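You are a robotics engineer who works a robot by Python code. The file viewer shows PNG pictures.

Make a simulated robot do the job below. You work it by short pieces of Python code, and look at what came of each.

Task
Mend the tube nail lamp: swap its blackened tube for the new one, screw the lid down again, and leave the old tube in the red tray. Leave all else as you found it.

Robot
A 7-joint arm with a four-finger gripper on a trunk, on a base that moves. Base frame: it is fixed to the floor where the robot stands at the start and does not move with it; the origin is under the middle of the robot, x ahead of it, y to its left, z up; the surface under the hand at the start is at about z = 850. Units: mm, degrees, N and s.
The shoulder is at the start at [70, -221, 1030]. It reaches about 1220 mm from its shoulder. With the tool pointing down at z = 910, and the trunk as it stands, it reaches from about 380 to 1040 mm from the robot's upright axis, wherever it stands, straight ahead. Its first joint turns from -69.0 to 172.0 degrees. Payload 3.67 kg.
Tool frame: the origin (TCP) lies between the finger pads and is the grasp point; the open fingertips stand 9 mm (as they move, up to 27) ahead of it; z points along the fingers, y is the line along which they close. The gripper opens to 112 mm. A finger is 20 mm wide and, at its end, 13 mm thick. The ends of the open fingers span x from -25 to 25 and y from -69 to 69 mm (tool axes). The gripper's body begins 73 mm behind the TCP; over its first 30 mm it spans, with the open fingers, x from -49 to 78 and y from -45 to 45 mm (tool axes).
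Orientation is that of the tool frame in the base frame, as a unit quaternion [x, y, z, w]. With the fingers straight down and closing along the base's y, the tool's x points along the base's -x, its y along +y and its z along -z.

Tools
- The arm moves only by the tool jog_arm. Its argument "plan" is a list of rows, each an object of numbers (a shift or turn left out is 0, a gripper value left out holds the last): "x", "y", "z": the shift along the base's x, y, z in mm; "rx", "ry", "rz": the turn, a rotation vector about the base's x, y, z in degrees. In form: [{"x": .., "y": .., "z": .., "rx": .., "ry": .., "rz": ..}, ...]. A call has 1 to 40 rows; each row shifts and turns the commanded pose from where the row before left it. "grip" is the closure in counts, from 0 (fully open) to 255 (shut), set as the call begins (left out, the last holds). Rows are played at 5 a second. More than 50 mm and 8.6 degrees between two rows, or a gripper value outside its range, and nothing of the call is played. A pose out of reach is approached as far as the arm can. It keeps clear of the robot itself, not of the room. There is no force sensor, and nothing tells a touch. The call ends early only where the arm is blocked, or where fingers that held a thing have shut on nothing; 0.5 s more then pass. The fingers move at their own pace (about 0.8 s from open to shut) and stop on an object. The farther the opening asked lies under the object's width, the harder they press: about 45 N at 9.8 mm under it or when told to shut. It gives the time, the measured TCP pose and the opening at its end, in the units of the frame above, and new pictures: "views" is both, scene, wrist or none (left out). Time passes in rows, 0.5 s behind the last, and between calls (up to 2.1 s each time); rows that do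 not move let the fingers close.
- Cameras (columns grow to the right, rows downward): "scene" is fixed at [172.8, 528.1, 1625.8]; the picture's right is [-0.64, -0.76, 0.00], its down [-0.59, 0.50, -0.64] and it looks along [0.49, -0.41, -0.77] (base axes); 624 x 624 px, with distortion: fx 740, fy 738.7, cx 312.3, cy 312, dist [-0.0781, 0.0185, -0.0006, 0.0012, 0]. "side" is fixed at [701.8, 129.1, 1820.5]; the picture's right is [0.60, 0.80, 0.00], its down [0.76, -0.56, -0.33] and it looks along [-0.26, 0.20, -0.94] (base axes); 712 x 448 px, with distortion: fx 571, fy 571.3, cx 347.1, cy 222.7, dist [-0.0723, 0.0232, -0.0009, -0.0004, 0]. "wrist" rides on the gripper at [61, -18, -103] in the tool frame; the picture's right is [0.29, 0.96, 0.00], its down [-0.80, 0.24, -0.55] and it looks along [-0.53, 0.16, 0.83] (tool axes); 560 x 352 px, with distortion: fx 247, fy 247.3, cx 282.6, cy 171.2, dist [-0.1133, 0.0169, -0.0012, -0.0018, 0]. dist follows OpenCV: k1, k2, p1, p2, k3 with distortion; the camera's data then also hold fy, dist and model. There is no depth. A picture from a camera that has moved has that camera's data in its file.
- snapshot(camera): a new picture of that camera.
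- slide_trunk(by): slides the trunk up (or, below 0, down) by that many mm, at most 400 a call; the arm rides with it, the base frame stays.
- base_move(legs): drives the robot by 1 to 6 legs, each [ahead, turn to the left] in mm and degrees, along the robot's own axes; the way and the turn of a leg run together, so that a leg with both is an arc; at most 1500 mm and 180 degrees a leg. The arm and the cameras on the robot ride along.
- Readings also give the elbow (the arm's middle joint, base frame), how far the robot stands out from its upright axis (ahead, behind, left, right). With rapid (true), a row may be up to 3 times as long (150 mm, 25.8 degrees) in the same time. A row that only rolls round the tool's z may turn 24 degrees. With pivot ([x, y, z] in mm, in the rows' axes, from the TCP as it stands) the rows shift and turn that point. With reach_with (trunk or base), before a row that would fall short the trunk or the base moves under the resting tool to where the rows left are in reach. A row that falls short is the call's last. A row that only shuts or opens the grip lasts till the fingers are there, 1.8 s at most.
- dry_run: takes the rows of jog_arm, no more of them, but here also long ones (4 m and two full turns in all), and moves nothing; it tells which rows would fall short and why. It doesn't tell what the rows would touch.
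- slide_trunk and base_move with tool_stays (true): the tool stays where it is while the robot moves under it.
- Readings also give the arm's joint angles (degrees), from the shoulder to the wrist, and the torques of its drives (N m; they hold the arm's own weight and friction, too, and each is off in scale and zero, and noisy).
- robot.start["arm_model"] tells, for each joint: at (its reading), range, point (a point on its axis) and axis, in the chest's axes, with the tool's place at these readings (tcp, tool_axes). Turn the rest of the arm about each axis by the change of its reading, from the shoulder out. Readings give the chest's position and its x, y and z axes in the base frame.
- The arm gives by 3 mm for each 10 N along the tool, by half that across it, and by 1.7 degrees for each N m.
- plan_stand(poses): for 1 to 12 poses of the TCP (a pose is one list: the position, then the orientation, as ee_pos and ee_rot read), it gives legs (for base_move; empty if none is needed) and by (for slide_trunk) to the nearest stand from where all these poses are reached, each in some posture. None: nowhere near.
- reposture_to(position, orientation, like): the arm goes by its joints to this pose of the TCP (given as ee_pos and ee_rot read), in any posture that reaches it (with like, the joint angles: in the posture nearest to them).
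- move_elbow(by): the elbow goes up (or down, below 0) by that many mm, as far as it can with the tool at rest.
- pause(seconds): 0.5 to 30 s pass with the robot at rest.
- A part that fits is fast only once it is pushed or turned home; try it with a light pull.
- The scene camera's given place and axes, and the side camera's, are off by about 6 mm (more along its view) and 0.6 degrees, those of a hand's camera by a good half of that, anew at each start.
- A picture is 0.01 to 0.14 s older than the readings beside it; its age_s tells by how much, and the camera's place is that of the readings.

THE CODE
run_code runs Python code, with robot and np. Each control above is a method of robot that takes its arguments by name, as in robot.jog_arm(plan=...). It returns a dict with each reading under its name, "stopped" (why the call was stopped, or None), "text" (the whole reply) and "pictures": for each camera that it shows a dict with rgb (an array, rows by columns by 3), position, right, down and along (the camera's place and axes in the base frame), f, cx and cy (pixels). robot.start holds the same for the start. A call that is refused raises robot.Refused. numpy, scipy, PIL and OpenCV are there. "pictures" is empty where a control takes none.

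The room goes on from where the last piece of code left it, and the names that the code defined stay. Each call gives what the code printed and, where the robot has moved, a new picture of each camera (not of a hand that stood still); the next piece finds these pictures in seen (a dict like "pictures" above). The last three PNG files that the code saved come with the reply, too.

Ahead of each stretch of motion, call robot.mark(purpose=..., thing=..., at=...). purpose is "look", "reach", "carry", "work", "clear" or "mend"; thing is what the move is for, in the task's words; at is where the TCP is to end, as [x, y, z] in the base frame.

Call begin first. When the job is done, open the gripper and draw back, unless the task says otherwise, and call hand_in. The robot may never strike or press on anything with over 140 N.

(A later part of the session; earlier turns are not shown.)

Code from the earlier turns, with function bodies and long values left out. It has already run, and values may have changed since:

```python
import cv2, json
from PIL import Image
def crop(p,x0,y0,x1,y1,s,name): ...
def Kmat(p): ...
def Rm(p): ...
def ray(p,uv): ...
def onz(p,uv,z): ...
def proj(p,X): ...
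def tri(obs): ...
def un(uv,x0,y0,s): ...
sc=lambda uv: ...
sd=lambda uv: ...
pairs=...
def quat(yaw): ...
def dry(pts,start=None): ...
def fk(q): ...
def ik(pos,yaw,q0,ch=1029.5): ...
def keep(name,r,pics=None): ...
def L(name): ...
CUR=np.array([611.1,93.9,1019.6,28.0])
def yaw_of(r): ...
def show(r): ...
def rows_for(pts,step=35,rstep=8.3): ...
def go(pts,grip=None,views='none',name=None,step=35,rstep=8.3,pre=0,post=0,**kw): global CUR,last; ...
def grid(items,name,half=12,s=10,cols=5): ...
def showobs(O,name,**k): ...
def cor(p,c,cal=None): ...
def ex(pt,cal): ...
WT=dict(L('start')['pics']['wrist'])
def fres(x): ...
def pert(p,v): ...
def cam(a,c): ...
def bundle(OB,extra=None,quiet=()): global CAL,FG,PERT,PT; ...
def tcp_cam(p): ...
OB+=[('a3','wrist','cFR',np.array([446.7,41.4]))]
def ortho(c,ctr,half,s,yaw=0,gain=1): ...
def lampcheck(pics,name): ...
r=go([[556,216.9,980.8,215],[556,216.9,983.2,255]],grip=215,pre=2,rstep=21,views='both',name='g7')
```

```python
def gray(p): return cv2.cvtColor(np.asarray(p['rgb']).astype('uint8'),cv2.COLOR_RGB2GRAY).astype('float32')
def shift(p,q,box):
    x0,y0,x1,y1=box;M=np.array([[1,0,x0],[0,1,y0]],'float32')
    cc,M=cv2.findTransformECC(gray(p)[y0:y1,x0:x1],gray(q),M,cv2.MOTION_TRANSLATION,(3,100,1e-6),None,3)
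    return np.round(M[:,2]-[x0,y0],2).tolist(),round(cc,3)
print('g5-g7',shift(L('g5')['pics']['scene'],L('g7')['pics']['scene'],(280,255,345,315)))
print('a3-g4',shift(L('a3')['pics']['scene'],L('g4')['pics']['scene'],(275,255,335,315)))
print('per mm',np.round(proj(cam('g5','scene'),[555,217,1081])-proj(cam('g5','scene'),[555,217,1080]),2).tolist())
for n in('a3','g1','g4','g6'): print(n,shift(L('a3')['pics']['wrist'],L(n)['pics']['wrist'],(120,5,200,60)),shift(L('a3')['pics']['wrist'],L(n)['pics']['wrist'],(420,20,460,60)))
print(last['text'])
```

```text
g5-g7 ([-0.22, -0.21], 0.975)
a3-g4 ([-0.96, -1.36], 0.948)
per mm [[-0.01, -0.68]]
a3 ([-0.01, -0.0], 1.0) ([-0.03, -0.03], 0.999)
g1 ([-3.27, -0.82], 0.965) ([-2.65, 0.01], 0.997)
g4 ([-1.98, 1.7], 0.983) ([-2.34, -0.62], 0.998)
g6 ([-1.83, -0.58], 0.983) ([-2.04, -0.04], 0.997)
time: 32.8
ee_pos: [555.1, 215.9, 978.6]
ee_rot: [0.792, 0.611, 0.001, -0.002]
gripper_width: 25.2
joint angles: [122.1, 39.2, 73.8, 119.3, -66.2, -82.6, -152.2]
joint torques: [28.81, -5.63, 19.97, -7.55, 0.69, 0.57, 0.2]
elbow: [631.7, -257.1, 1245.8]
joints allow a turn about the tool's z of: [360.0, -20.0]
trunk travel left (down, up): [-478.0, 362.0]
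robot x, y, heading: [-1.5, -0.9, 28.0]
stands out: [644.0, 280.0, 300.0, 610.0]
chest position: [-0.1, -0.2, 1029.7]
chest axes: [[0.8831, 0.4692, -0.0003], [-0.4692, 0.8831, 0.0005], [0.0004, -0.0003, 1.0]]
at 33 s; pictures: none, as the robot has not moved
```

```python
def stroke(xy,z,n0,n1,y0=-135,y1=255,pull=2.0):
    go([[*xy,z,y0]],grip=168,pre=1,rstep=23.5,views='wrist',name=n0)
    go([[*xy,z+.8,y1-40],[*xy,z+.8+pull,y1]],grip=215,pre=2,rstep=21,views='both',name=n1)
    grid([(n,L(n)['pics']['wrist'],(286,143)) for n in(n0,n1)],'a.png',half=45,s=6,cols=2)
    for n in(n0,n1):print(tcp_cam(L(n)['pics']['wrist'])[0])
stroke((556,216.9),980.5,'g8','g9')
```

```text
t 37.1 pos [555.7, 217.2, 978.4] yaw -135.3 tilt [ 0.3 -0. ] w 37.9 | cmd [ 556.   216.9  980.5 -135. ] | stop None
   q [166.1, -12.9, 10.3, 119.4, 13.7, -45.0, 166.9] tq [18.49, 13.55, -3.5, -12.98, 0.53, 0.19, -0.05]
t 42.0 pos [555.8, 216.6, 978.5] yaw -104.5 tilt [ 0.1 -0.1] w 25.2 | cmd [556.  216.9 983.3 255. ] | stop None
   q [121.7, 39.1, 74.1, 119.2, -66.3, -83.0, -152.3] tq [28.46, -5.09, 17.69, -6.67, 0.6, 0.34, 0.2]
[554.6 216.9 976.6]
[553.5 217.  977.2]
at 42 s; pictures: scene, wrist, side, a.png
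```

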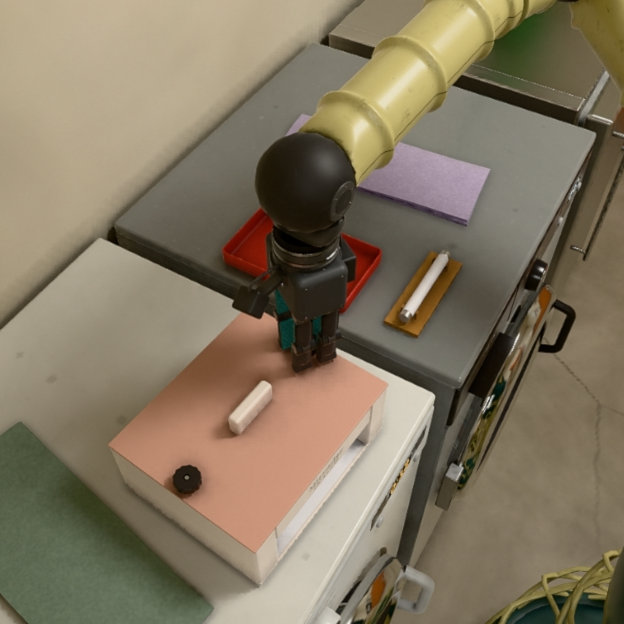

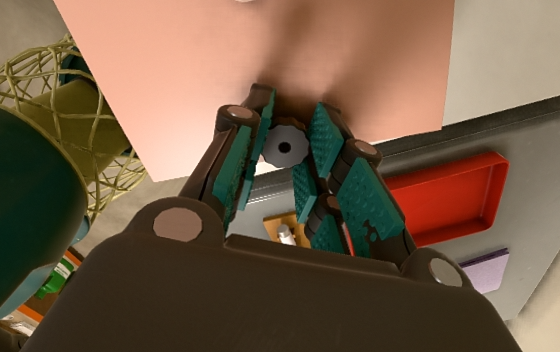

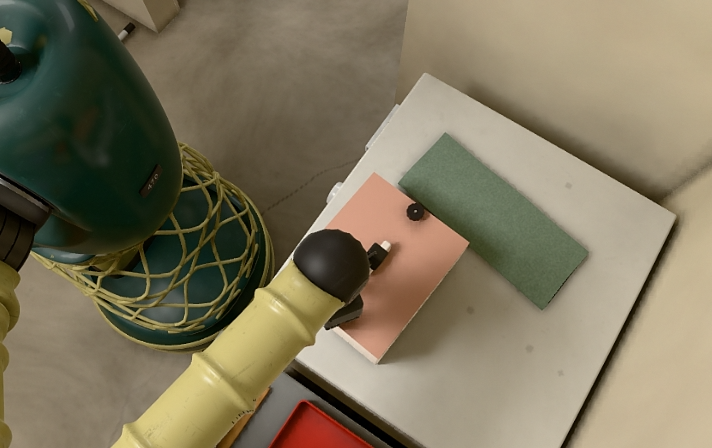

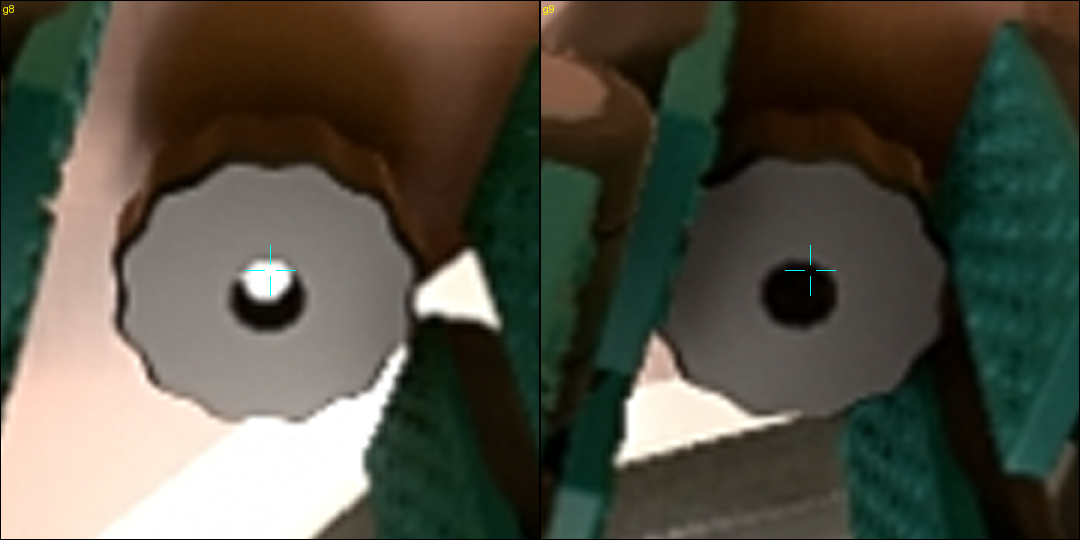

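```python
for n in('g7','g9'):
    print(n,shift(L('g5')['pics']['scene'],L(n)['pics']['scene'],(280,255,345,315)),shift(L('g5')['pics']['scene'],L(n)['pics']['scene'],(288,335,342,378)),'lamp',shift(L('g5')['pics']['scene'],L(n)['pics']['scene'],(360,365,400,440)))
    print([shift(L('g5')['pics']['wrist'],L(n)['pics']['wrist'],b) for b in((425,105,465,145),(130,160,175,195),(470,140,520,210))])
grid([(n,L(n)['pics']['scene'],(310,355)) for n in('g5','g7','g9')],'a.png',half=35,s=6,cols=3)
grid([(n,{'rgb':255*(L(n)['pics']['wrist']['rgb']/255.)**.45},(286,143)) for n in('g7','g9')],'b.png',half=35,s=8,cols=2)
```

```text
g7 ([-0.22, -0.21], 0.975) ([0.27, 0.13], 0.999) lamp ([0.23, 0.17], 0.999)
[([-0.33, 0.71], 0.999), ([0.23, -0.58], 0.993), ([0.02, 0.8], 0.999)]
g9 ([-0.19, 0.46], 0.98) ([0.0, 0.14], 0.998) lamp ([0.35, 0.22], 0.998)
[([-1.24, 1.8], 0.996), ([-0.91, -1.39], 0.984), ([-1.57, 1.52], 0.998)]
at 42 s; pictures: a.png, b.png
```

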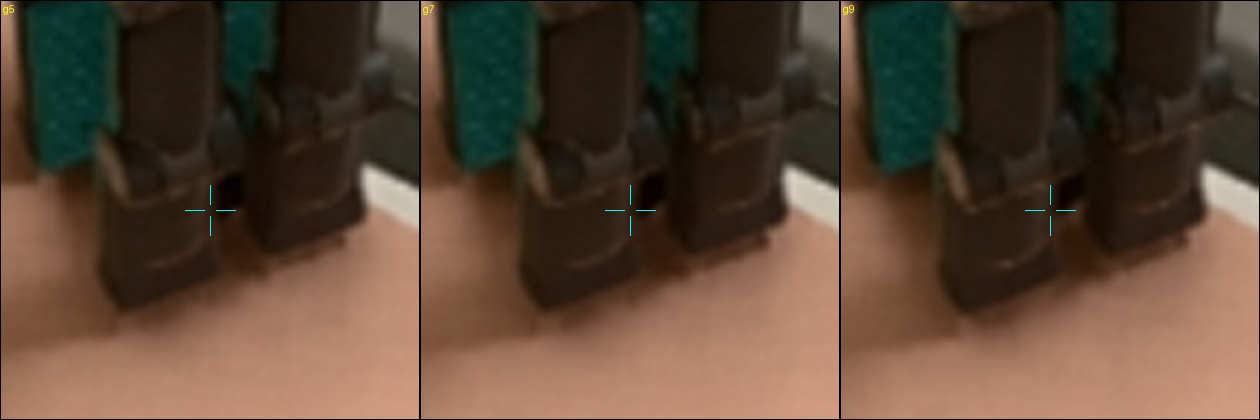

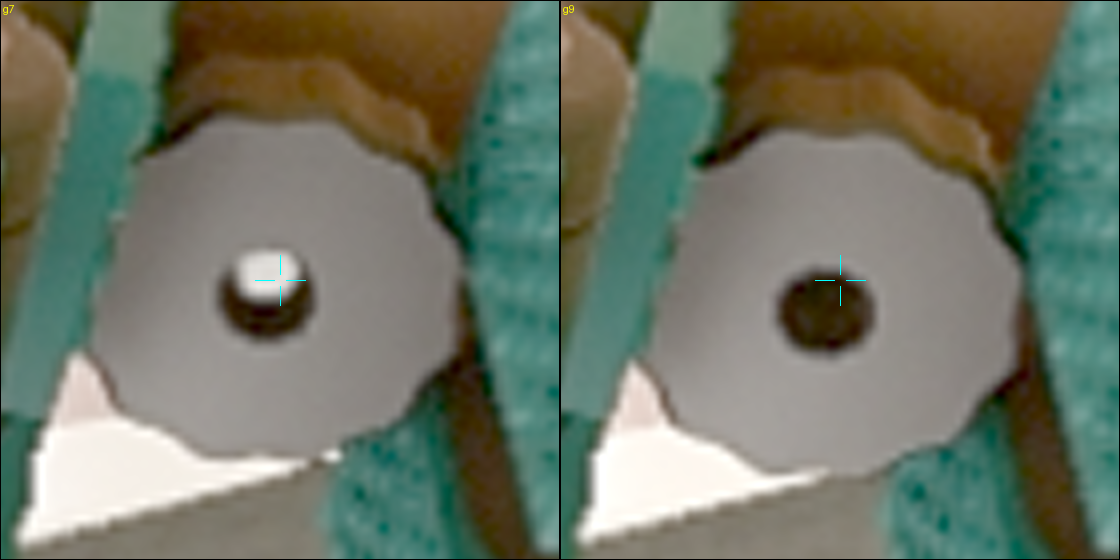

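```python
for k,(a,b) in pairs.items():
    if k[0] in 'hgt': print(k,*tri([(cam('start','scene'),a),(cam('start','side'),b)]))
def est(r):
    p,R,_=fk(r['joint angles']);A=np.array(r['chest axes']).T;e=[np.array(r['ee_pos']),A@p+r['chest position']]
    if 'wrist' in r['pictures']: e.append(tcp_cam(r['pictures']['wrist'])[0])
    print('   est',*e);return e
est(last)
CUR[:3]=[554.8,216.8,978]
robot.mark(purpose='carry',thing="the lid's right screw",at=[600,555,884])
r=go([[554.8,216.8,983,255,2.5]],views='both',name='g10');est(r)
print('lamp',shift(L('g5')['pics']['scene'],L('g10')['pics']['scene'],(360,365,400,440)))
grid([(n,L(n)['pics']['wrist'],(286,143)) for n in('g9','g10')],'a.png',half=45,s=6,cols=2)
```

```text
hR [537.8 287.4 969.1] [0.3, 0.3]
hL [521.7 343.1 970.9] [0.3, 0.3]
tablecorner [460.3  89.7 847.1] [0.4, 0.4]
green_nearR [418.  455.3 854.1] [0.7, 0.7]
green_farR [750.7 511.1 853.2] [2.8, 2.8]
   est [555.8 216.6 978.5] [554.6 216.9 978.1] [553.5 217.  977.2]
t 42.6 pos [555.5, 216.8, 984.1] yaw -104.7 tilt [0. 0.] w 25.2 | cmd [554.8 216.8 983.  255. ] | stop None
   q [122.1, 39.1, 74.3, 119.1, -65.9, -83.2, -152.3] tq [27.92, -4.9, 18.39, -7.8, 0.75, 0.09, 0.1]
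   est [555.5 216.8 984.1] [554.  216.9 983.5] [554.  218.1 983.4]
lamp ([0.36, 0.23], 0.999)
at 43 s; pictures: scene, wrist, side, a.png
```

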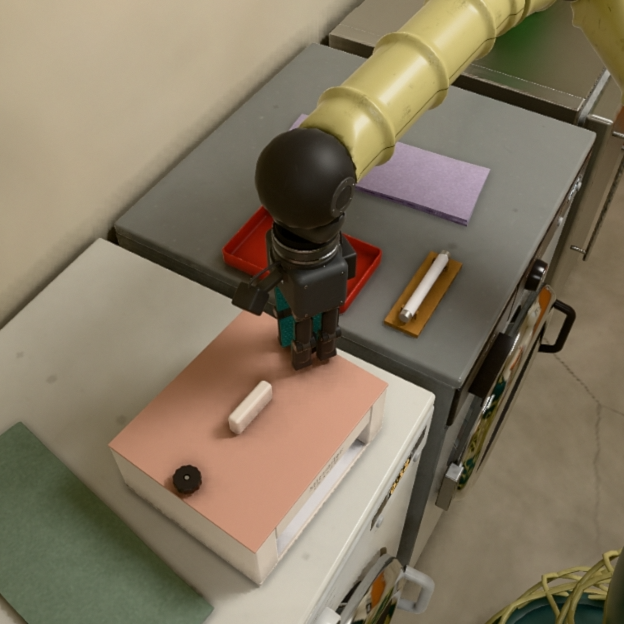

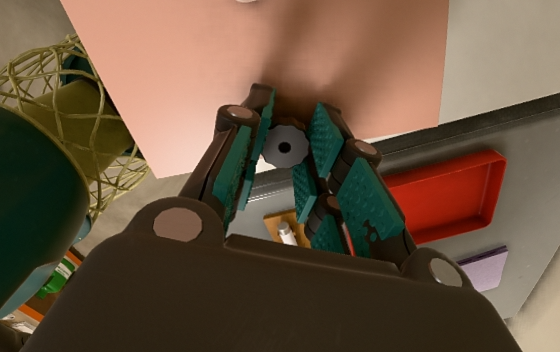

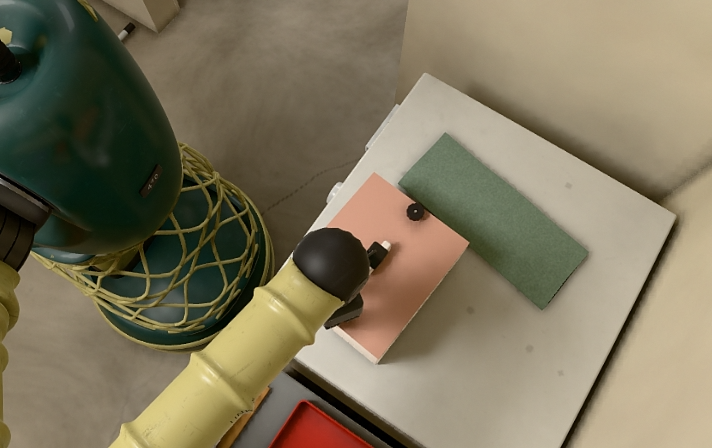

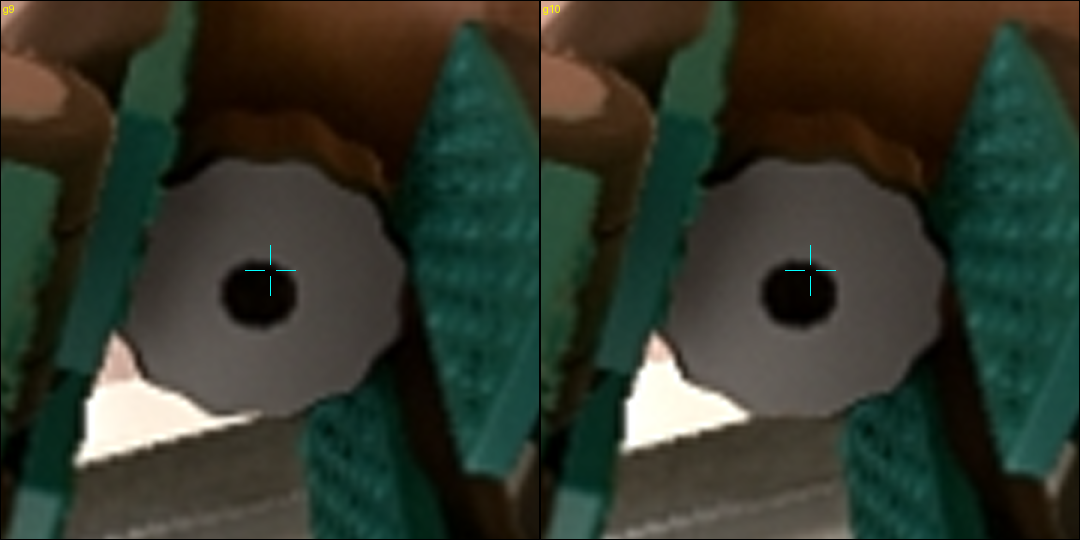

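```python
from scipy.interpolate import PchipInterpolator
def flowpts(pts,v=40,w=8.2):
    Q=np.array([CUR.tolist()]+[list(p[:4]) for p in pts],float);vs=[p[4] if len(p)>4 else v for p in pts]
    D=np.diff(Q,axis=0);dt=np.maximum(np.linalg.norm(D[:,:3],axis=1)/vs,np.abs(D[:,3])/w);T=np.r_[0,np.cumsum(np.maximum(dt,1e-3))]
    f=PchipInterpolator(T,Q[:,:3]);n=int(np.ceil(T[-1]))
    while True:
        ts=np.linspace(0,T[-1],n+1);X=np.c_[f(ts),np.interp(ts,T,Q[:,3])]
        if np.linalg.norm(np.diff(X[:,:3],axis=0),axis=1).max()<49: return X[1:].tolist()
        n+=1
def flow(pts,v=40,check=True,**k):
    X=flowpts(pts,v)
    if check:
        t=robot.dry_run(plan=rows_for(X,49.5,8.5)[0])['text']
        if 'every row' not in t: raise Exception(t)
    return go(X,step=49.5,rstep=8.5,**k)
CUR[:3]=[554.6,217.2,983.6]
r=flow([[554.6,217.2,1000,255,8],[570,250,1018,232],[615,490,1015,160],[612,553,950,110],[610,555,900,80]],views='both',name='p1');est(r)
crop(r['pictures']['scene'],270,320,340,390,10,'a.png')
```

```text
t 47.9 pos [610.2, 554.5, 899.4] yaw 80.3 tilt [-0.1  0.1] w 25.2 | cmd [610. 555. 900.  80.] | stop None
   q [122.9, -5.0, 48.9, 72.8, -41.0, -66.2, 2.0] tq [36.78, 12.34, 12.54, -12.72, 0.51, 0.14, 0.12]
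   est [610.2 554.5 899.4] [610.8 555.3 900.3] [610.3 554.4 898.7]
at 48 s; pictures: scene, wrist, side, a.png
```

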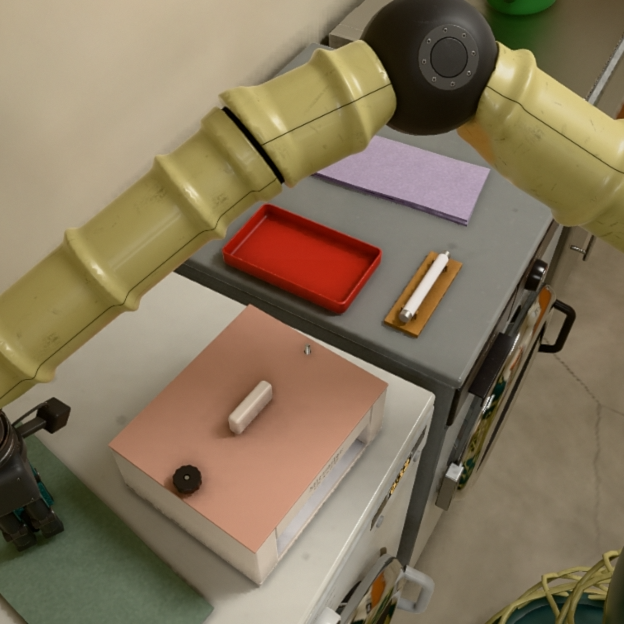

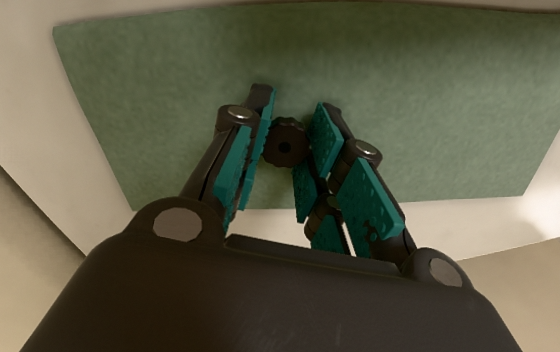

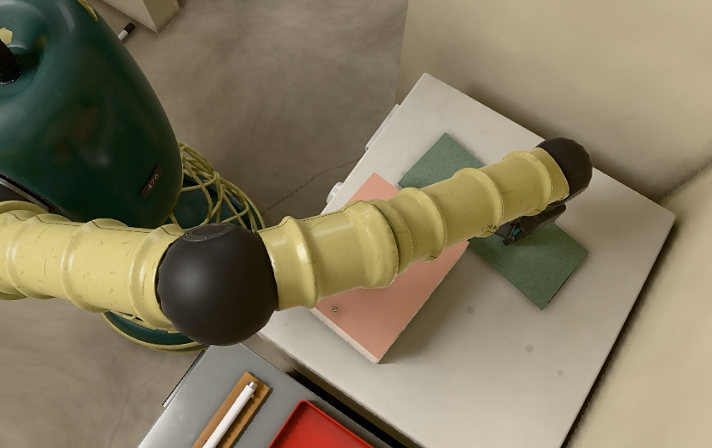

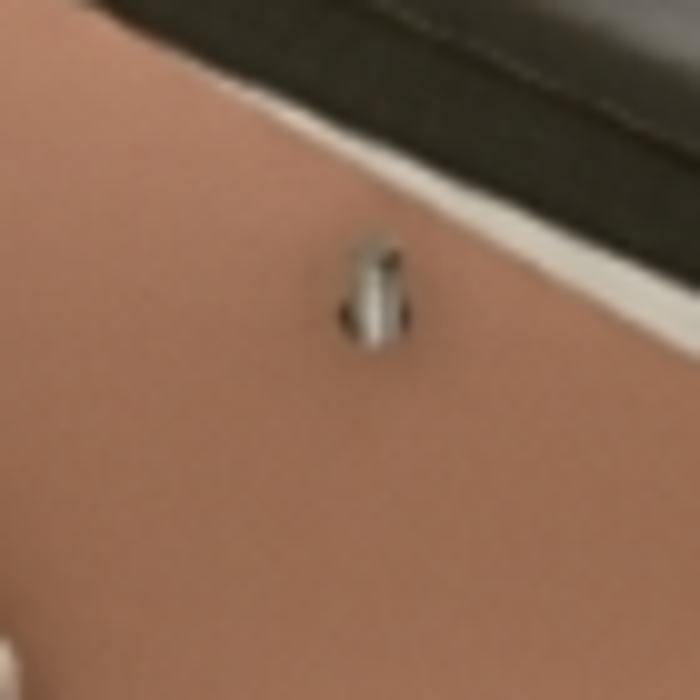

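```python
O2=[('p1','wrist','mFR',(53,29)),('start','side','mFR',(544,309)),('start','scene','mFR',(21,422)),('p1','wrist','mFL',(134,211)),('start','side','mFL',(589,253)),('p1','wrist','mNL',(523,195)),('start','side','mNL',(446,132)),('start','side','mNR',(398,183)),('start','scene','mNR',(214,607))]
showobs(list(enumerate(O2)),'a.png',half=10)
```

```text
at 48 s; pictures: a.png
```

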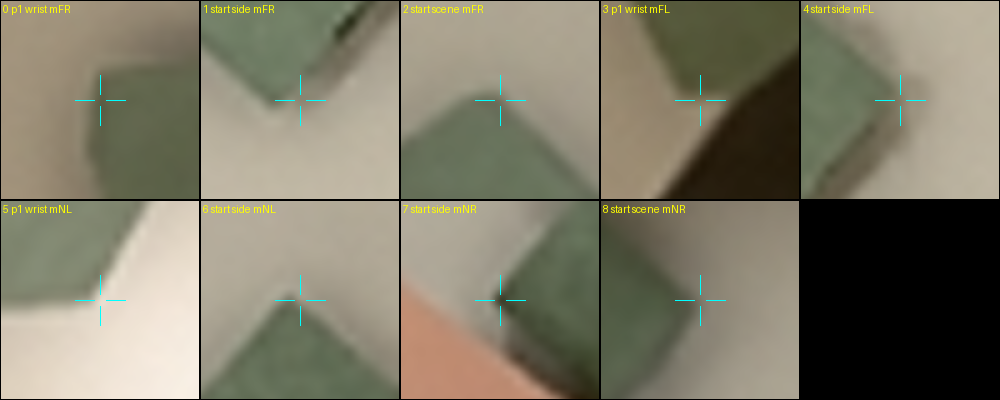

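```python
ad=[(-13,50),(-18,2),(-10,-12),(-17,-5),(-3,-3),(-10,5),(-9,-7),(2,-2),(-3,0)]
O2b=[(a,c,f,np.array(uv)+np.array(d)/10) for (a,c,f,uv),d in zip(O2,ad)]
for n in('mFR','mFL','mNL','mNR'): print(n,*tri([(cam(a,c),uv) for a,c,f,uv in O2b if f==n]))
print('bottom',*tri([(cam('p1','wrist'),(52.7,26.3)),(cam('start','side'),(541.3,310.2))]))
OB+=O2b
def ex2(pt,cal): return ex(pt,cal)+[(pt[n][2]-pt['mFR'][2])/.4 for n in('mFL','mNL','mNR')]
bundle(OB,ex2)
```

```text
mFR [750.1 510.4 855.9] [1.8, 0.5, 1.5]
mFL [726.1 643.6 859.7] [0.5, 0.5]
mNL [387.5 593.7 854.8] [0.4, 0.4]
mNR [418.  455.6 854.7] [0.7, 0.7]
bottom [750.8 508.2 854.1] [0.1, 0.1]
scene [1.59, 5.44, -6.11, -0.24, -0.27, -0.07]
side [2.59, -2.37, 2.09, 0.27, -0.12, -0.21]
wrist [-1.72, 1.82, -2.34, -0.37, 0.17, 0.12]
cFL [595.6 455.  946.2] +- [0.7 0.6 0.7]
cFR [654.  225.5 946.2] +- [0.4 0.3 0.7]
cNL [404.9 406.8 946.2] +- [0.7 0.7 0.7]
cNR [463.6 177.2 946.1] +- [0.4 0.5 0.7]
kFL [580.7  62.7 855.8] +- [0.5 0.5 0.9]
kFR [631.4 -78.4 855.8] +- [0.7 0.7 0.9]
kNL [534.9  46.  855.7] +- [0.5 0.6 0.9]
kNR [584.8 -95.8 855.8] +- [0.6 0.6 0.9]
mFL [728.7 646.6 855.6] +- [0.9 1.2 1.1]
mFR [751.1 511.6 855.4] +- [0.9 0.6 1. ]
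mNL [387.8 593.5 855.4] +- [1.4 0.9 1. ]
mNR [417.5 457.  855.3] +- [0.8 0.7 1.1]
pNL [ 639.  -163.7  858. ] +- [1.  0.7 1.7]
pNR [ 698.  -285.8  857.6] +- [1.4 1.1 1.8]
sL [504.5 414.8 960.5] +- [0.5 0.5 0.7]
sR [554.5 218.1 960.5] +- [0.2 0.3 0.7]
{'a1': [0.13, -0.2, -0.06, -0.03, -0.02, -0.0], 'a2': [-0.0, 0.45, 0.13, 0.01, 0.01, -0.0], 'a3': [0.11, -0.35, 0.01, -0.03, -0.01, -0.0], 'p1': [-0.17, -0.07, -0.05, -0.01, 0.04, -0.03], 'start': [-0.15, -0.12, -0.26, -0.05, 0.05, 0.03], 'turned': [0.12, 0.32, 0.23, 0.07, -0.02, -0.01]} [24.8  5.2  9.  25.8  0.1]
[('a1', 'wrist', 'cFR', [-2.1, 0.4]), ('start', 'scene', 'pNR', [1.9, -1.6]), ('start', 'side', 'mFL', [0.7, 2.2])] rms 0.7171523194667799
at 48 s; pictures: none, as the robot has not moved
```

```python
def blob(p,uv,rad=4,dark=False):
    g=gray(p);uv=np.array(uv,float)
    for _ in range(4):
        x0,y0=int(round(uv[0]))-rad,int(round(uv[1]))-rad;w=g[y0:y0+2*rad+1,x0:x0+2*rad+1].copy()
        if dark:w=-w
        Y,X=np.mgrid[y0:y0+2*rad+1,x0:x0+2*rad+1];m=np.hypot(X-uv[0],Y-uv[1])<=rad
        lo,hi=np.percentile(w[m],15),w[m].max();w=np.clip((w-lo)/(hi-lo)-.3,0,.4)*m
        uv=np.array([(w*X).sum(),(w*Y).sum()])/w.sum()
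    return uv
for n in('start','g10'):
    print(n,[onz(cam(n,c),blob(L(n)['pics'][c],proj(cam(n,c),PT['sL'])[0],5),960.5) for c in('scene','side')])
r=go([[610,555,888,75,7],[610,555,884,75,3]],views='wrist',name='p2');est(r)
robot.mark(purpose='clear',thing="the lid's right screw",at=[610,555,915])
r=go([[610,555,915,75,16]],grip=140,pre=1,views='both',name='p3');est(r)
robot.mark(purpose='reach',thing="the lid's left screw",at=[504,413.5,998])
r=flow([[605,548,985,20],[560,485,1020,-35],[512,424,1018,-85],[504,413.5,998,-110]],views='both',name='b1');est(r)
print(r['text'])
```

```text
start [array([504.5, 415. , 960.5]), array([504.3, 414.4, 960.5])]
Traceback (most recent call last):
  File "code27", line 12, in <module>
    print(n,[onz(cam(n,c),blob(L(n)['pics'][c],proj(cam(n,c),PT['sL'])[0],5),960.5) for c in('scene','side')])
                 ~~~^^^^^
  File "code11", line 7, in cam
    p=cor(L(a)['pics'][c],c)
          ~~~~~~~~~~~~^^^
KeyError: 'side'
at 48 s; pictures: none, as the robot has not moved
```

```python
print(onz(cam('g10','scene'),blob(L('g10')['pics']['scene'],proj(cam('g10','scene'),PT['sL'])[0],5),960.5))
r=go([[610,555,888,75,7],[610,555,884,75,3]],views='wrist',name='p2');est(r)
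robot.mark(purpose='clear',thing="the lid's right screw",at=[610,555,915])
r=go([[610,555,915,75,16]],grip=140,pre=1,views='both',name='p3');est(r)
robot.mark(purpose='reach',thing="the lid's left screw",at=[504,413.5,998])
r=flow([[605,548,985,20],[560,485,1020,-35],[512,424,1018,-85],[504,413.5,998,-110]],views='both',name='b1');est(r)
print(r['text'])
```

```text
[504.4 413.9 960.5]
t 48.9 pos [610.5, 555.0, 885.8] yaw 75.5 tilt [-0.2  0.1] w 25.2 | cmd [610. 555. 884.  75.] | stop None
   q [122.6, -5.6, 47.5, 73.1, -40.0, -64.7, 6.3] tq [34.5, 11.45, 10.19, -12.05, 0.57, 0.26, 0.18]
   est [610.5 555.  885.8] [610.3 555.1 885.5] [609.3 554.3 885.3]
t 50.2 pos [611.2, 554.6, 914.6] yaw 75.5 tilt [-0.2  0.1] w 50.8 | cmd [610. 555. 915.  75.] | stop None
   q [124.0, -5.2, 48.6, 72.3, -39.4, -66.9, 5.9] tq [36.03, 11.64, 11.98, -13.45, 0.69, 0.13, 0.09]
   est [611.2 554.6 914.6] [611.1 556.  914.8] [611.4 554.6 914. ]
t 55.3 pos [504.1, 413.4, 998.4] yaw -109.7 tilt [-0.2  0. ] w 50.8 | cmd [ 504.   413.5  998.  -110. ] | stop None
   q [157.7, -14.5, 27.8, 100.7, 2.1, -53.0, 167.5] tq [23.06, 22.36, -0.72, -14.66, 0.63, 0.14, 0.11]
   est [504.1 413.4 998.4] [504.3 413.3 999.3] [502.9 415.6 998.5]
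time: 55.3
ee_pos: [504.1, 413.4, 998.4]
ee_rot: [0.818, 0.576, -0.001, -0.001]
gripper_width: 50.8
joint angles: [157.7, -14.5, 27.8, 100.7, 2.1, -53.0, 167.5]
joint torques: [23.06, 22.36, -0.72, -14.66, 0.63, 0.14, 0.11]
elbow: [292.2, 69.9, 1478.6]
joints allow a turn about the tool's z of: [0.0, -360.0]
trunk travel left (down, up): [-478.0, 362.0]
robot x, y, heading: [-1.5, -0.9, 28.0]
stands out: [708.0, 280.0, 300.0, 303.0]
chest position: [-0.6, -0.1, 1031.1]
chest axes: [[0.8831, 0.4692, 0.0001], [-0.4692, 0.8831, -0.0003], [-0.0002, 0.0002, 1.0]]
at 55 s; pictures: scene, wrist, side
```

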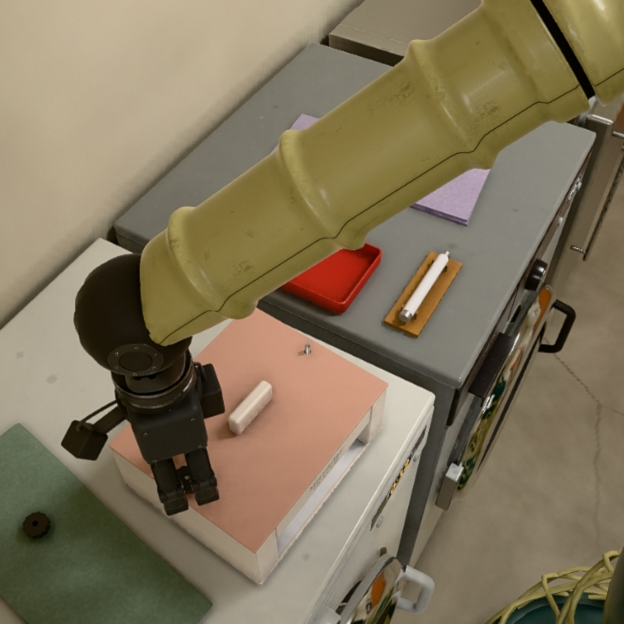

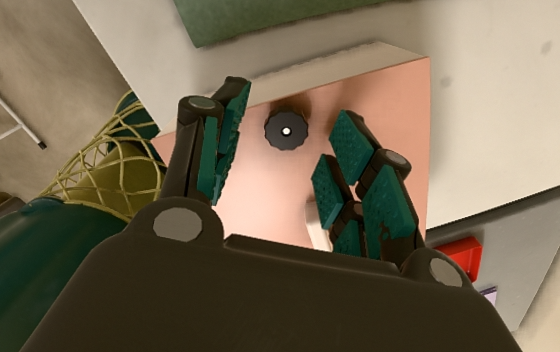

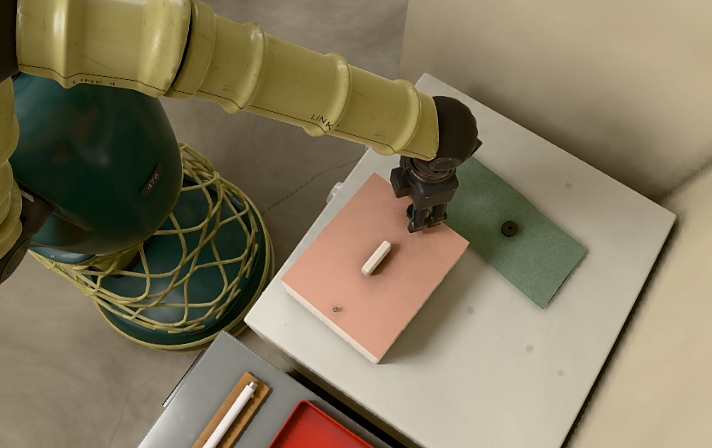

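```python
WC=cor(WT,'wrist')
print('ref',np.round(onz(WC,(284.4,143.2),16),2).tolist(),np.round(onz(WC,(284.2,147),12.1),2).tolist())
p=L('b1')['pics']['wrist'];uv=blob(p,(286,131),5);print(uv)
o=onz(WC,uv,998.6-960.5);t,Rt=tcp_cam(p);print(o,Rt@o,onz(cam('b1','wrist'),uv,960.5))
grid([('p2',L('p2')['pics']['wrist'],(286,143)),('p3',L('p3')['pics']['wrist'],(286,130)),('sc',seen['scene'],(38,524)),('sd',seen['side'],(510,229))],'a.png',half=35,s=7,cols=2)
im=np.asarray(Image.open('a.png'));Image.fromarray((255*(im/255.)**.55).astype('uint8')).save('a.png')
```

```text
ref [-0.23, 0.04, 16.0] [-0.54, -0.03, 12.1]
[286.  130.6]
[-2.3  2.  38.1] [  1.   -2.8 -38.1] [503.9 412.9 960.5]
at 55 s; pictures: a.png
```

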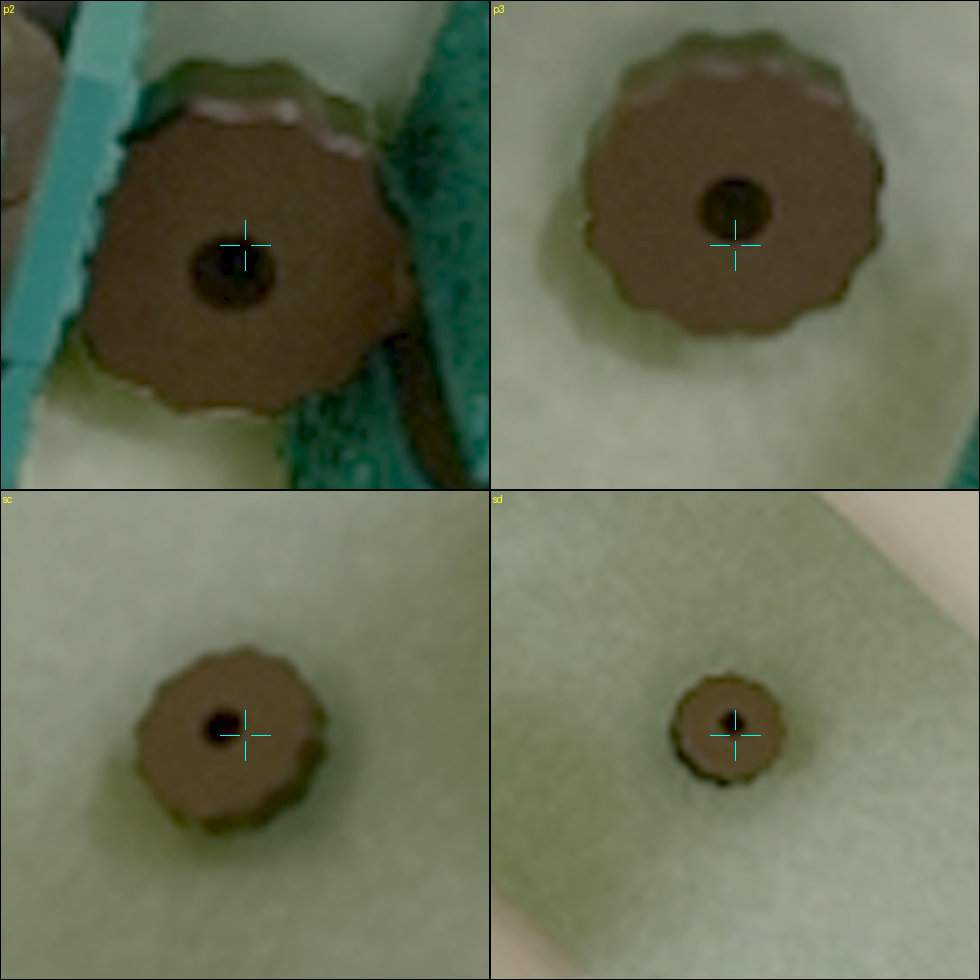

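```python
CUR[:3]=[503.2,415.8,998.5]
r=go([[504.2,413.2,988,-106,12],[504.2,413.2,977.5,-105,8]],views='wrist',name='b2');e=est(r)
p=r['pictures']['wrist'];uv=blob(p,(285,143),6);o=onz(WC,uv,np.mean(e,0)[2]-960.5);print(uv,o,tcp_cam(p)[1]@o)
grid([('b2',p,(286,143))],'a.png',half=45,s=6,cols=1)
print(robot.dry_run(plan=[{'rz':78}]*5)['text'])
```

```text
t 56.4 pos [504.9, 409.1, 976.7] yaw -104.7 tilt [-0.2  0.1] w 50.8 | cmd [ 504.2  413.2  977.5 -105. ] | stop None
   q [156.3, -14.0, 28.2, 102.0, 0.6, -50.7, 163.5] tq [23.78, 20.12, -0.22, -15.28, 0.63, 0.25, 0.16]
   est [504.9 409.1 976.7] [504.7 409.4 979.1] [504.8 410.2 977. ]
[285.7 139.8] [ 1.4  0.3 17.1] [  0.6   1.3 -17.1]
every row is in reach
at 56 s; pictures: scene, wrist, side, a.png
```

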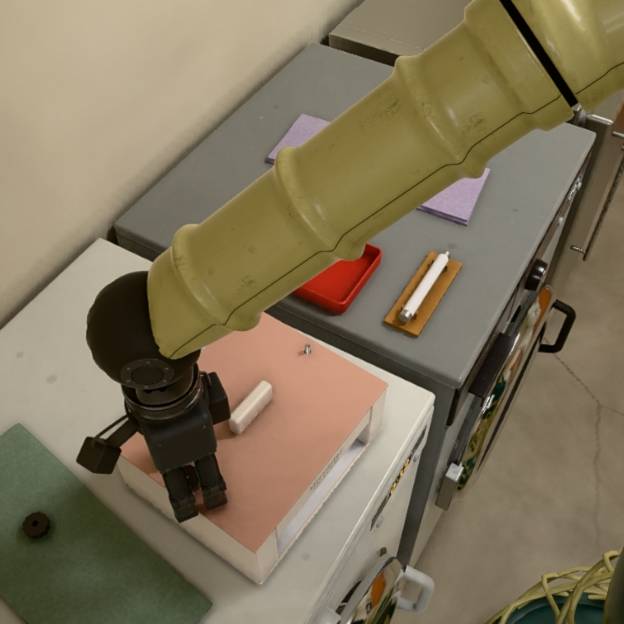

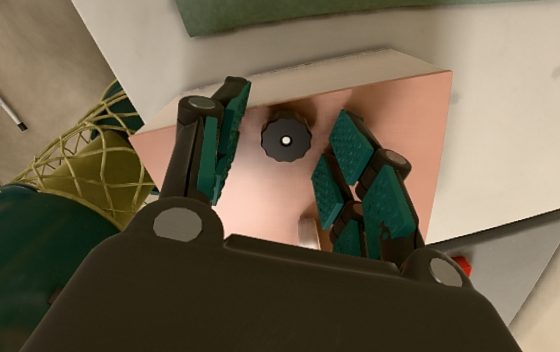

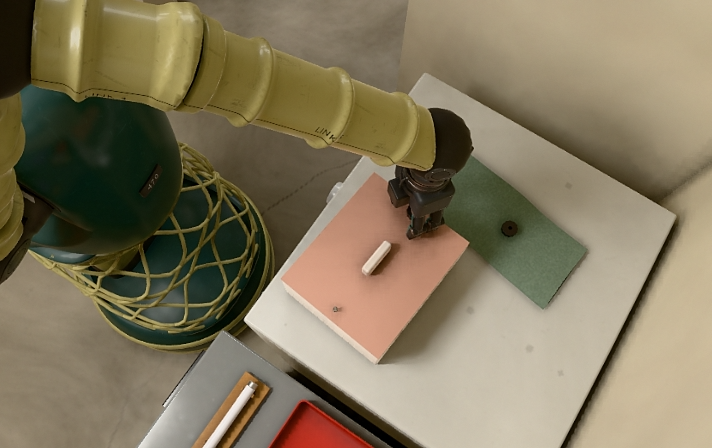

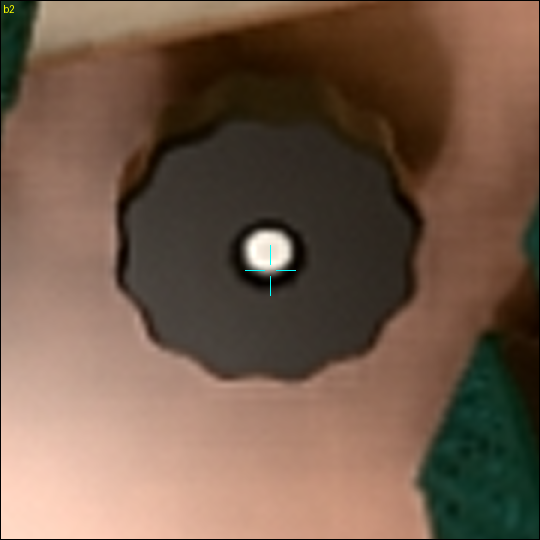

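```python
CUR[:3]=[504.4,410.8,977]
robot.mark(purpose='work',thing="the lid's left screw",at=[505,412,978])
xy=(504.9,412.2)
r=go([[*xy,977,-105]],grip=220,post=1)
r=go([[*xy,977.1,-93],[*xy,977.8,280]],rstep=21,views='both',name='h1');est(r)
r=go([[*xy,978,-110]],grip=168,pre=1,rstep=23.5,views='wrist',name='h2');est(r)
grid([(n,L(n)['pics']['wrist'],(284.4,143.2)) for n in('h1','h2')],'a.png',half=45,s=6,cols=2)
```

```text
t 56.9 pos [505.2, 411.6, 977.3] yaw -104.8 tilt [-0.2  0.1] w 25.1 | cmd [ 504.9  412.2  977.  -105. ] | stop None
   q [156.1, -14.2, 28.2, 101.7, 0.7, -50.9, 163.6] tq [23.53, 19.59, -0.68, -15.52, 0.61, 0.67, 0.06]
t 61.2 pos [506.8, 411.4, 979.4] yaw -79.5 tilt [-0.1  0.1] w 25.1 | cmd [504.9 412.2 977.8 280. ] | stop None
   q [108.4, 18.0, 87.9, 101.6, -72.1, -89.9, -169.2] tq [34.07, 6.43, 18.24, -5.91, 0.11, -1.01, 0.03]
   est [506.8 411.4 979.4] [506.7 412.1 979.6] [505.5 413.5 977.3]
t 65.6 pos [506.2, 412.0, 975.9] yaw -109.8 tilt [0.1 0.1] w 38.8 | cmd [ 504.9  412.2  978.  -110. ] | stop None
   q [156.3, -14.4, 27.9, 101.7, 1.0, -50.8, 168.3] tq [23.86, 20.26, 0.41, -14.29, 0.55, 0.33, 0.13]
   est [506.2 412.  975.9] [506.3 411.  978.6] [504.9 412.4 977.1]
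at 66 s; pictures: scene, wrist, side, a.png
```

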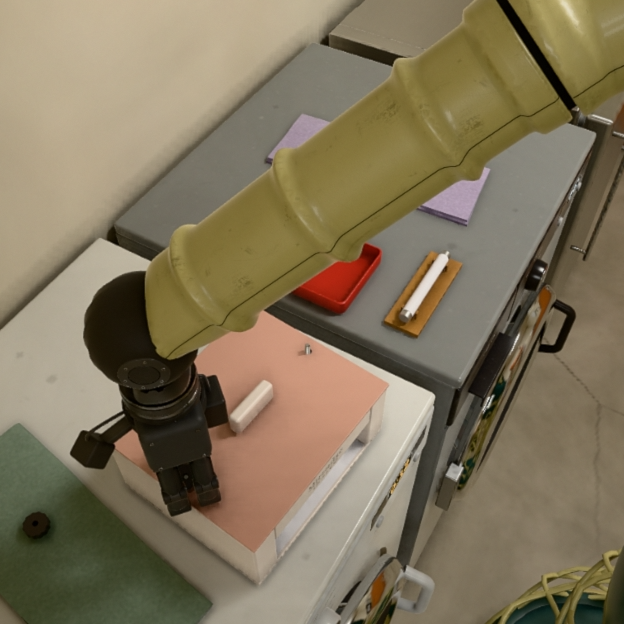

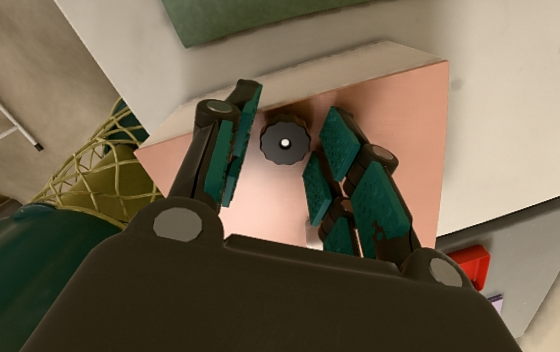

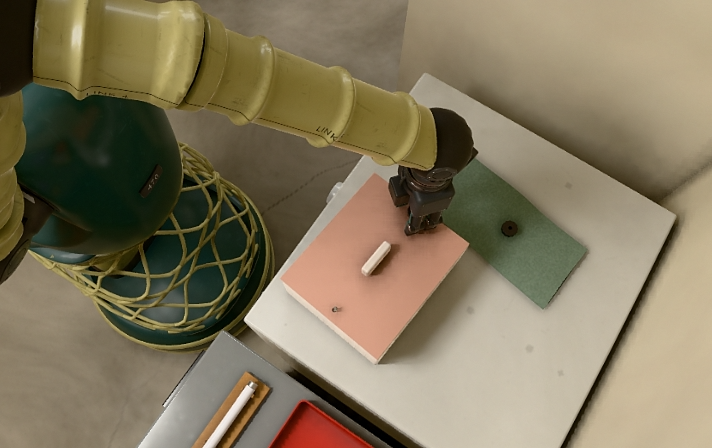

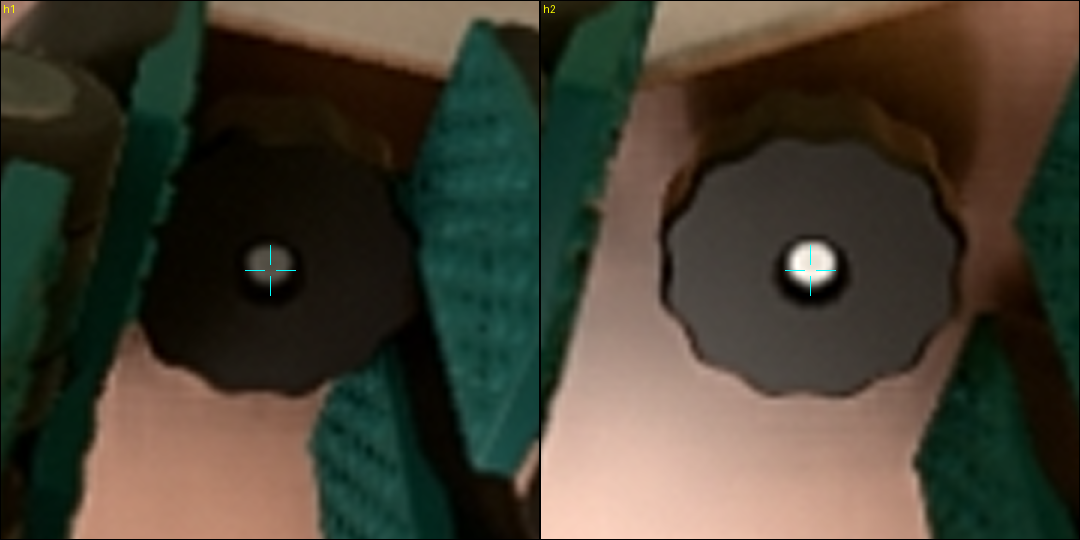

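```python
def centre_fix(r,ztop):
    p=r['pictures']['wrist'];return p
z=978
for k in (2,3):
    r=go([[*xy,z+.9,275]],grip=215,pre=2,rstep=21,views='wrist',name=f'h{k}a');est(r)
    z+=1.0
    r=go([[*xy,z,-110]],grip=168,pre=1,rstep=23.5,views='wrist',name=f'h{k}b');est(r)
    if r['stopped'] or abs(r['ee_pos'][2]-z)>4 or np.hypot(r['ee_pos'][0]-505.5,r['ee_pos'][1]-412)>3.5: raise Exception('drift')
r=go([[*xy,z+.8,235],[*xy,z+3,275]],grip=215,pre=2,rstep=21,views='both',name='h4');est(r)
grid([(n,L(n)['pics']['wrist'],(284.4,143.2)) for n in('h2a','h2b','h3a','h3b','h4')],'a.png',half=32,s=6,cols=3)
```

```text
t 70.5 pos [507.9, 411.2, 978.4] yaw -84.7 tilt [0. 0.] w 25.4 | cmd [504.9 412.2 978.9 275. ] | stop None
   q [108.6, 18.0, 87.7, 101.7, -72.0, -89.8, -164.0] tq [33.02, 2.91, 19.47, -5.32, 0.46, 0.47, 0.17]
   est [507.9 411.2 978.4] [507.4 410.2 979.3] [506.5 412.5 978.1]
t 74.8 pos [507.2, 411.3, 977.7] yaw -109.8 tilt [-0.2  0.1] w 38.2 | cmd [ 504.9  412.2  979.  -110. ] | stop None
   q [155.5, -13.0, 29.1, 101.7, -1.5, -50.9, 170.5] tq [24.73, 17.97, 1.47, -14.8, 0.85, 0.29, 0.1]
   est [507.2 411.3 977.7] [507.4 409.7 978.5] [507.5 411.6 978.6]
t 79.7 pos [507.6, 411.9, 978.8] yaw -84.7 tilt [-0.1  0.1] w 25.8 | cmd [504.9 412.2 979.9 275. ] | stop None
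   q [108.6, 18.0, 87.7, 101.6, -71.9, -89.8, -163.9] tq [32.78, 5.0, 18.41, -4.29, 0.59, -0.57, 0.12]
   est [507.6 411.9 978.8] [507.4 410.9 979.4] [505.3 411.3 978.6]
t 84.6 pos [507.0, 412.2, 978.1] yaw -109.8 tilt [-0.2  0. ] w 38.0 | cmd [ 504.9  412.2  980.  -110. ] | stop None
   q [155.1, -12.4, 29.8, 101.7, -2.7, -50.8, 171.5] tq [23.79, 18.67, 1.2, -14.67, 0.58, 0.24, 0.0]
   est [507.  412.2 978.1] [505.8 413.  977. ] [504.7 413.  976.5]
t 89.5 pos [505.8, 411.5, 979.5] yaw -84.6 tilt [-0.   0.3] w 24.9 | cmd [504.9 412.2 983.  275. ] | stop None
   q [107.9, 18.0, 88.6, 101.7, -72.6, -90.4, -163.7] tq [34.06, 2.91, 21.39, -5.05, 0.73, 0.03, 0.23]
   est [505.8 411.5 979.5] [507.3 412.7 978.7] [505.9 412.4 977.5]
at 89 s; pictures: scene, wrist, side, a.png
```

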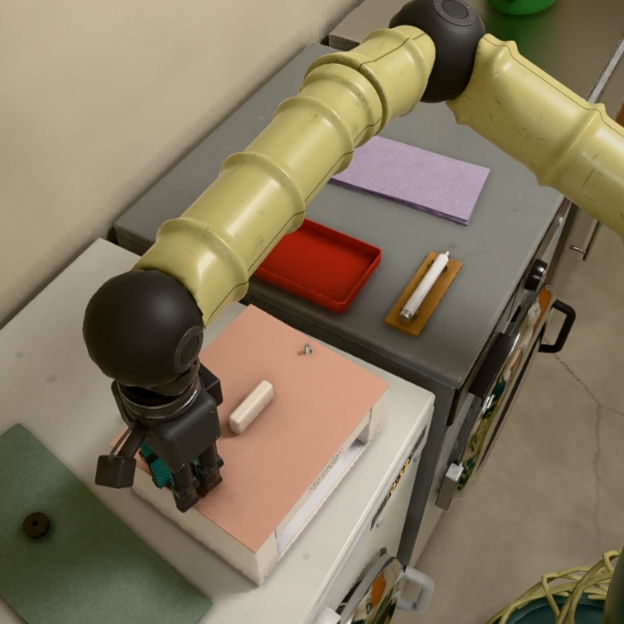

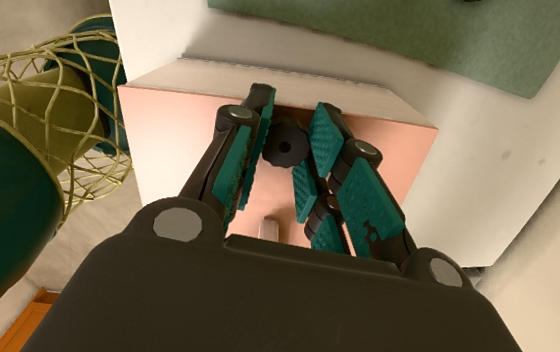

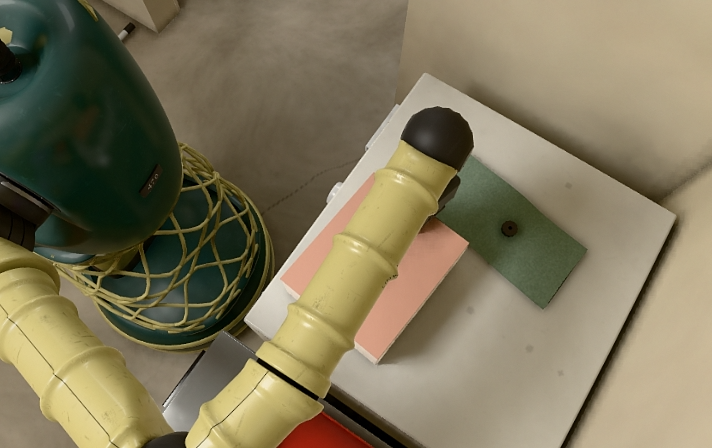

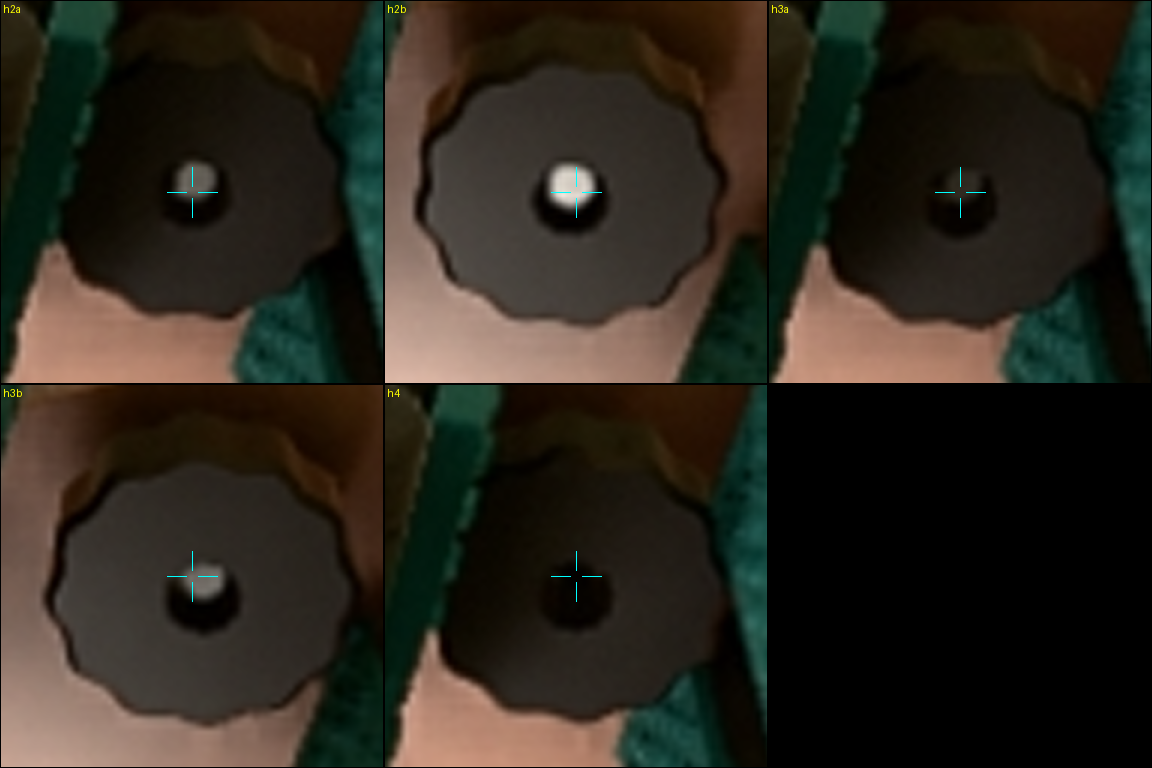

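```python
CUR[:3]=[506,412.2,978.5]
robot.mark(purpose='carry',thing="the lid's left screw",at=[520,542,887])
r=go([[506,412.2,984,275,2.8]],views='both',name='h5');e=est(r)
sh=shift(L('h4')['pics']['scene'],L('h5')['pics']['scene'],(235,525,290,590));print('lamp',sh)
if np.abs(sh[0]).max()<0.7 and np.mean(e,0)[2]>982.5:
    r=flow([[506,412.2,1000,275,8],[508,440,1012,258],[517,530,975,222],[520,542,905,190],[520,542,893,185,7],[520,542,887,185,3]],views='both',name='p4');est(r)
```

```text
t 90.1 pos [506.5, 412.8, 983.8] yaw -84.9 tilt [0.1 0.2] w 24.9 | cmd [506.  412.2 984.  275. ] | stop None
   q [108.3, 18.0, 88.7, 101.5, -72.2, -90.6, -163.7] tq [34.48, 2.94, 20.62, -5.33, 0.76, 0.13, 0.08]
   est [506.5 412.8 983.8] [507.5 412.3 984.1] [505.4 413.7 983.9]
lamp ([0.0, -0.04], 1.0)
t 93.8 pos [520.6, 542.1, 888.5] yaw -175.0 tilt [0. 0.] w 24.9 | cmd [520. 542. 887. 185.] | stop None
   q [108.5, 3.4, 75.4, 83.9, -69.9, -79.3, -80.8] tq [36.42, 6.19, 19.61, -5.75, 0.71, 0.2, 0.11]
   est [520.6 542.1 888.5] [520.4 542.5 888.1] [519.  543.8 888.6]
at 94 s; pictures: scene, wrist, side
```

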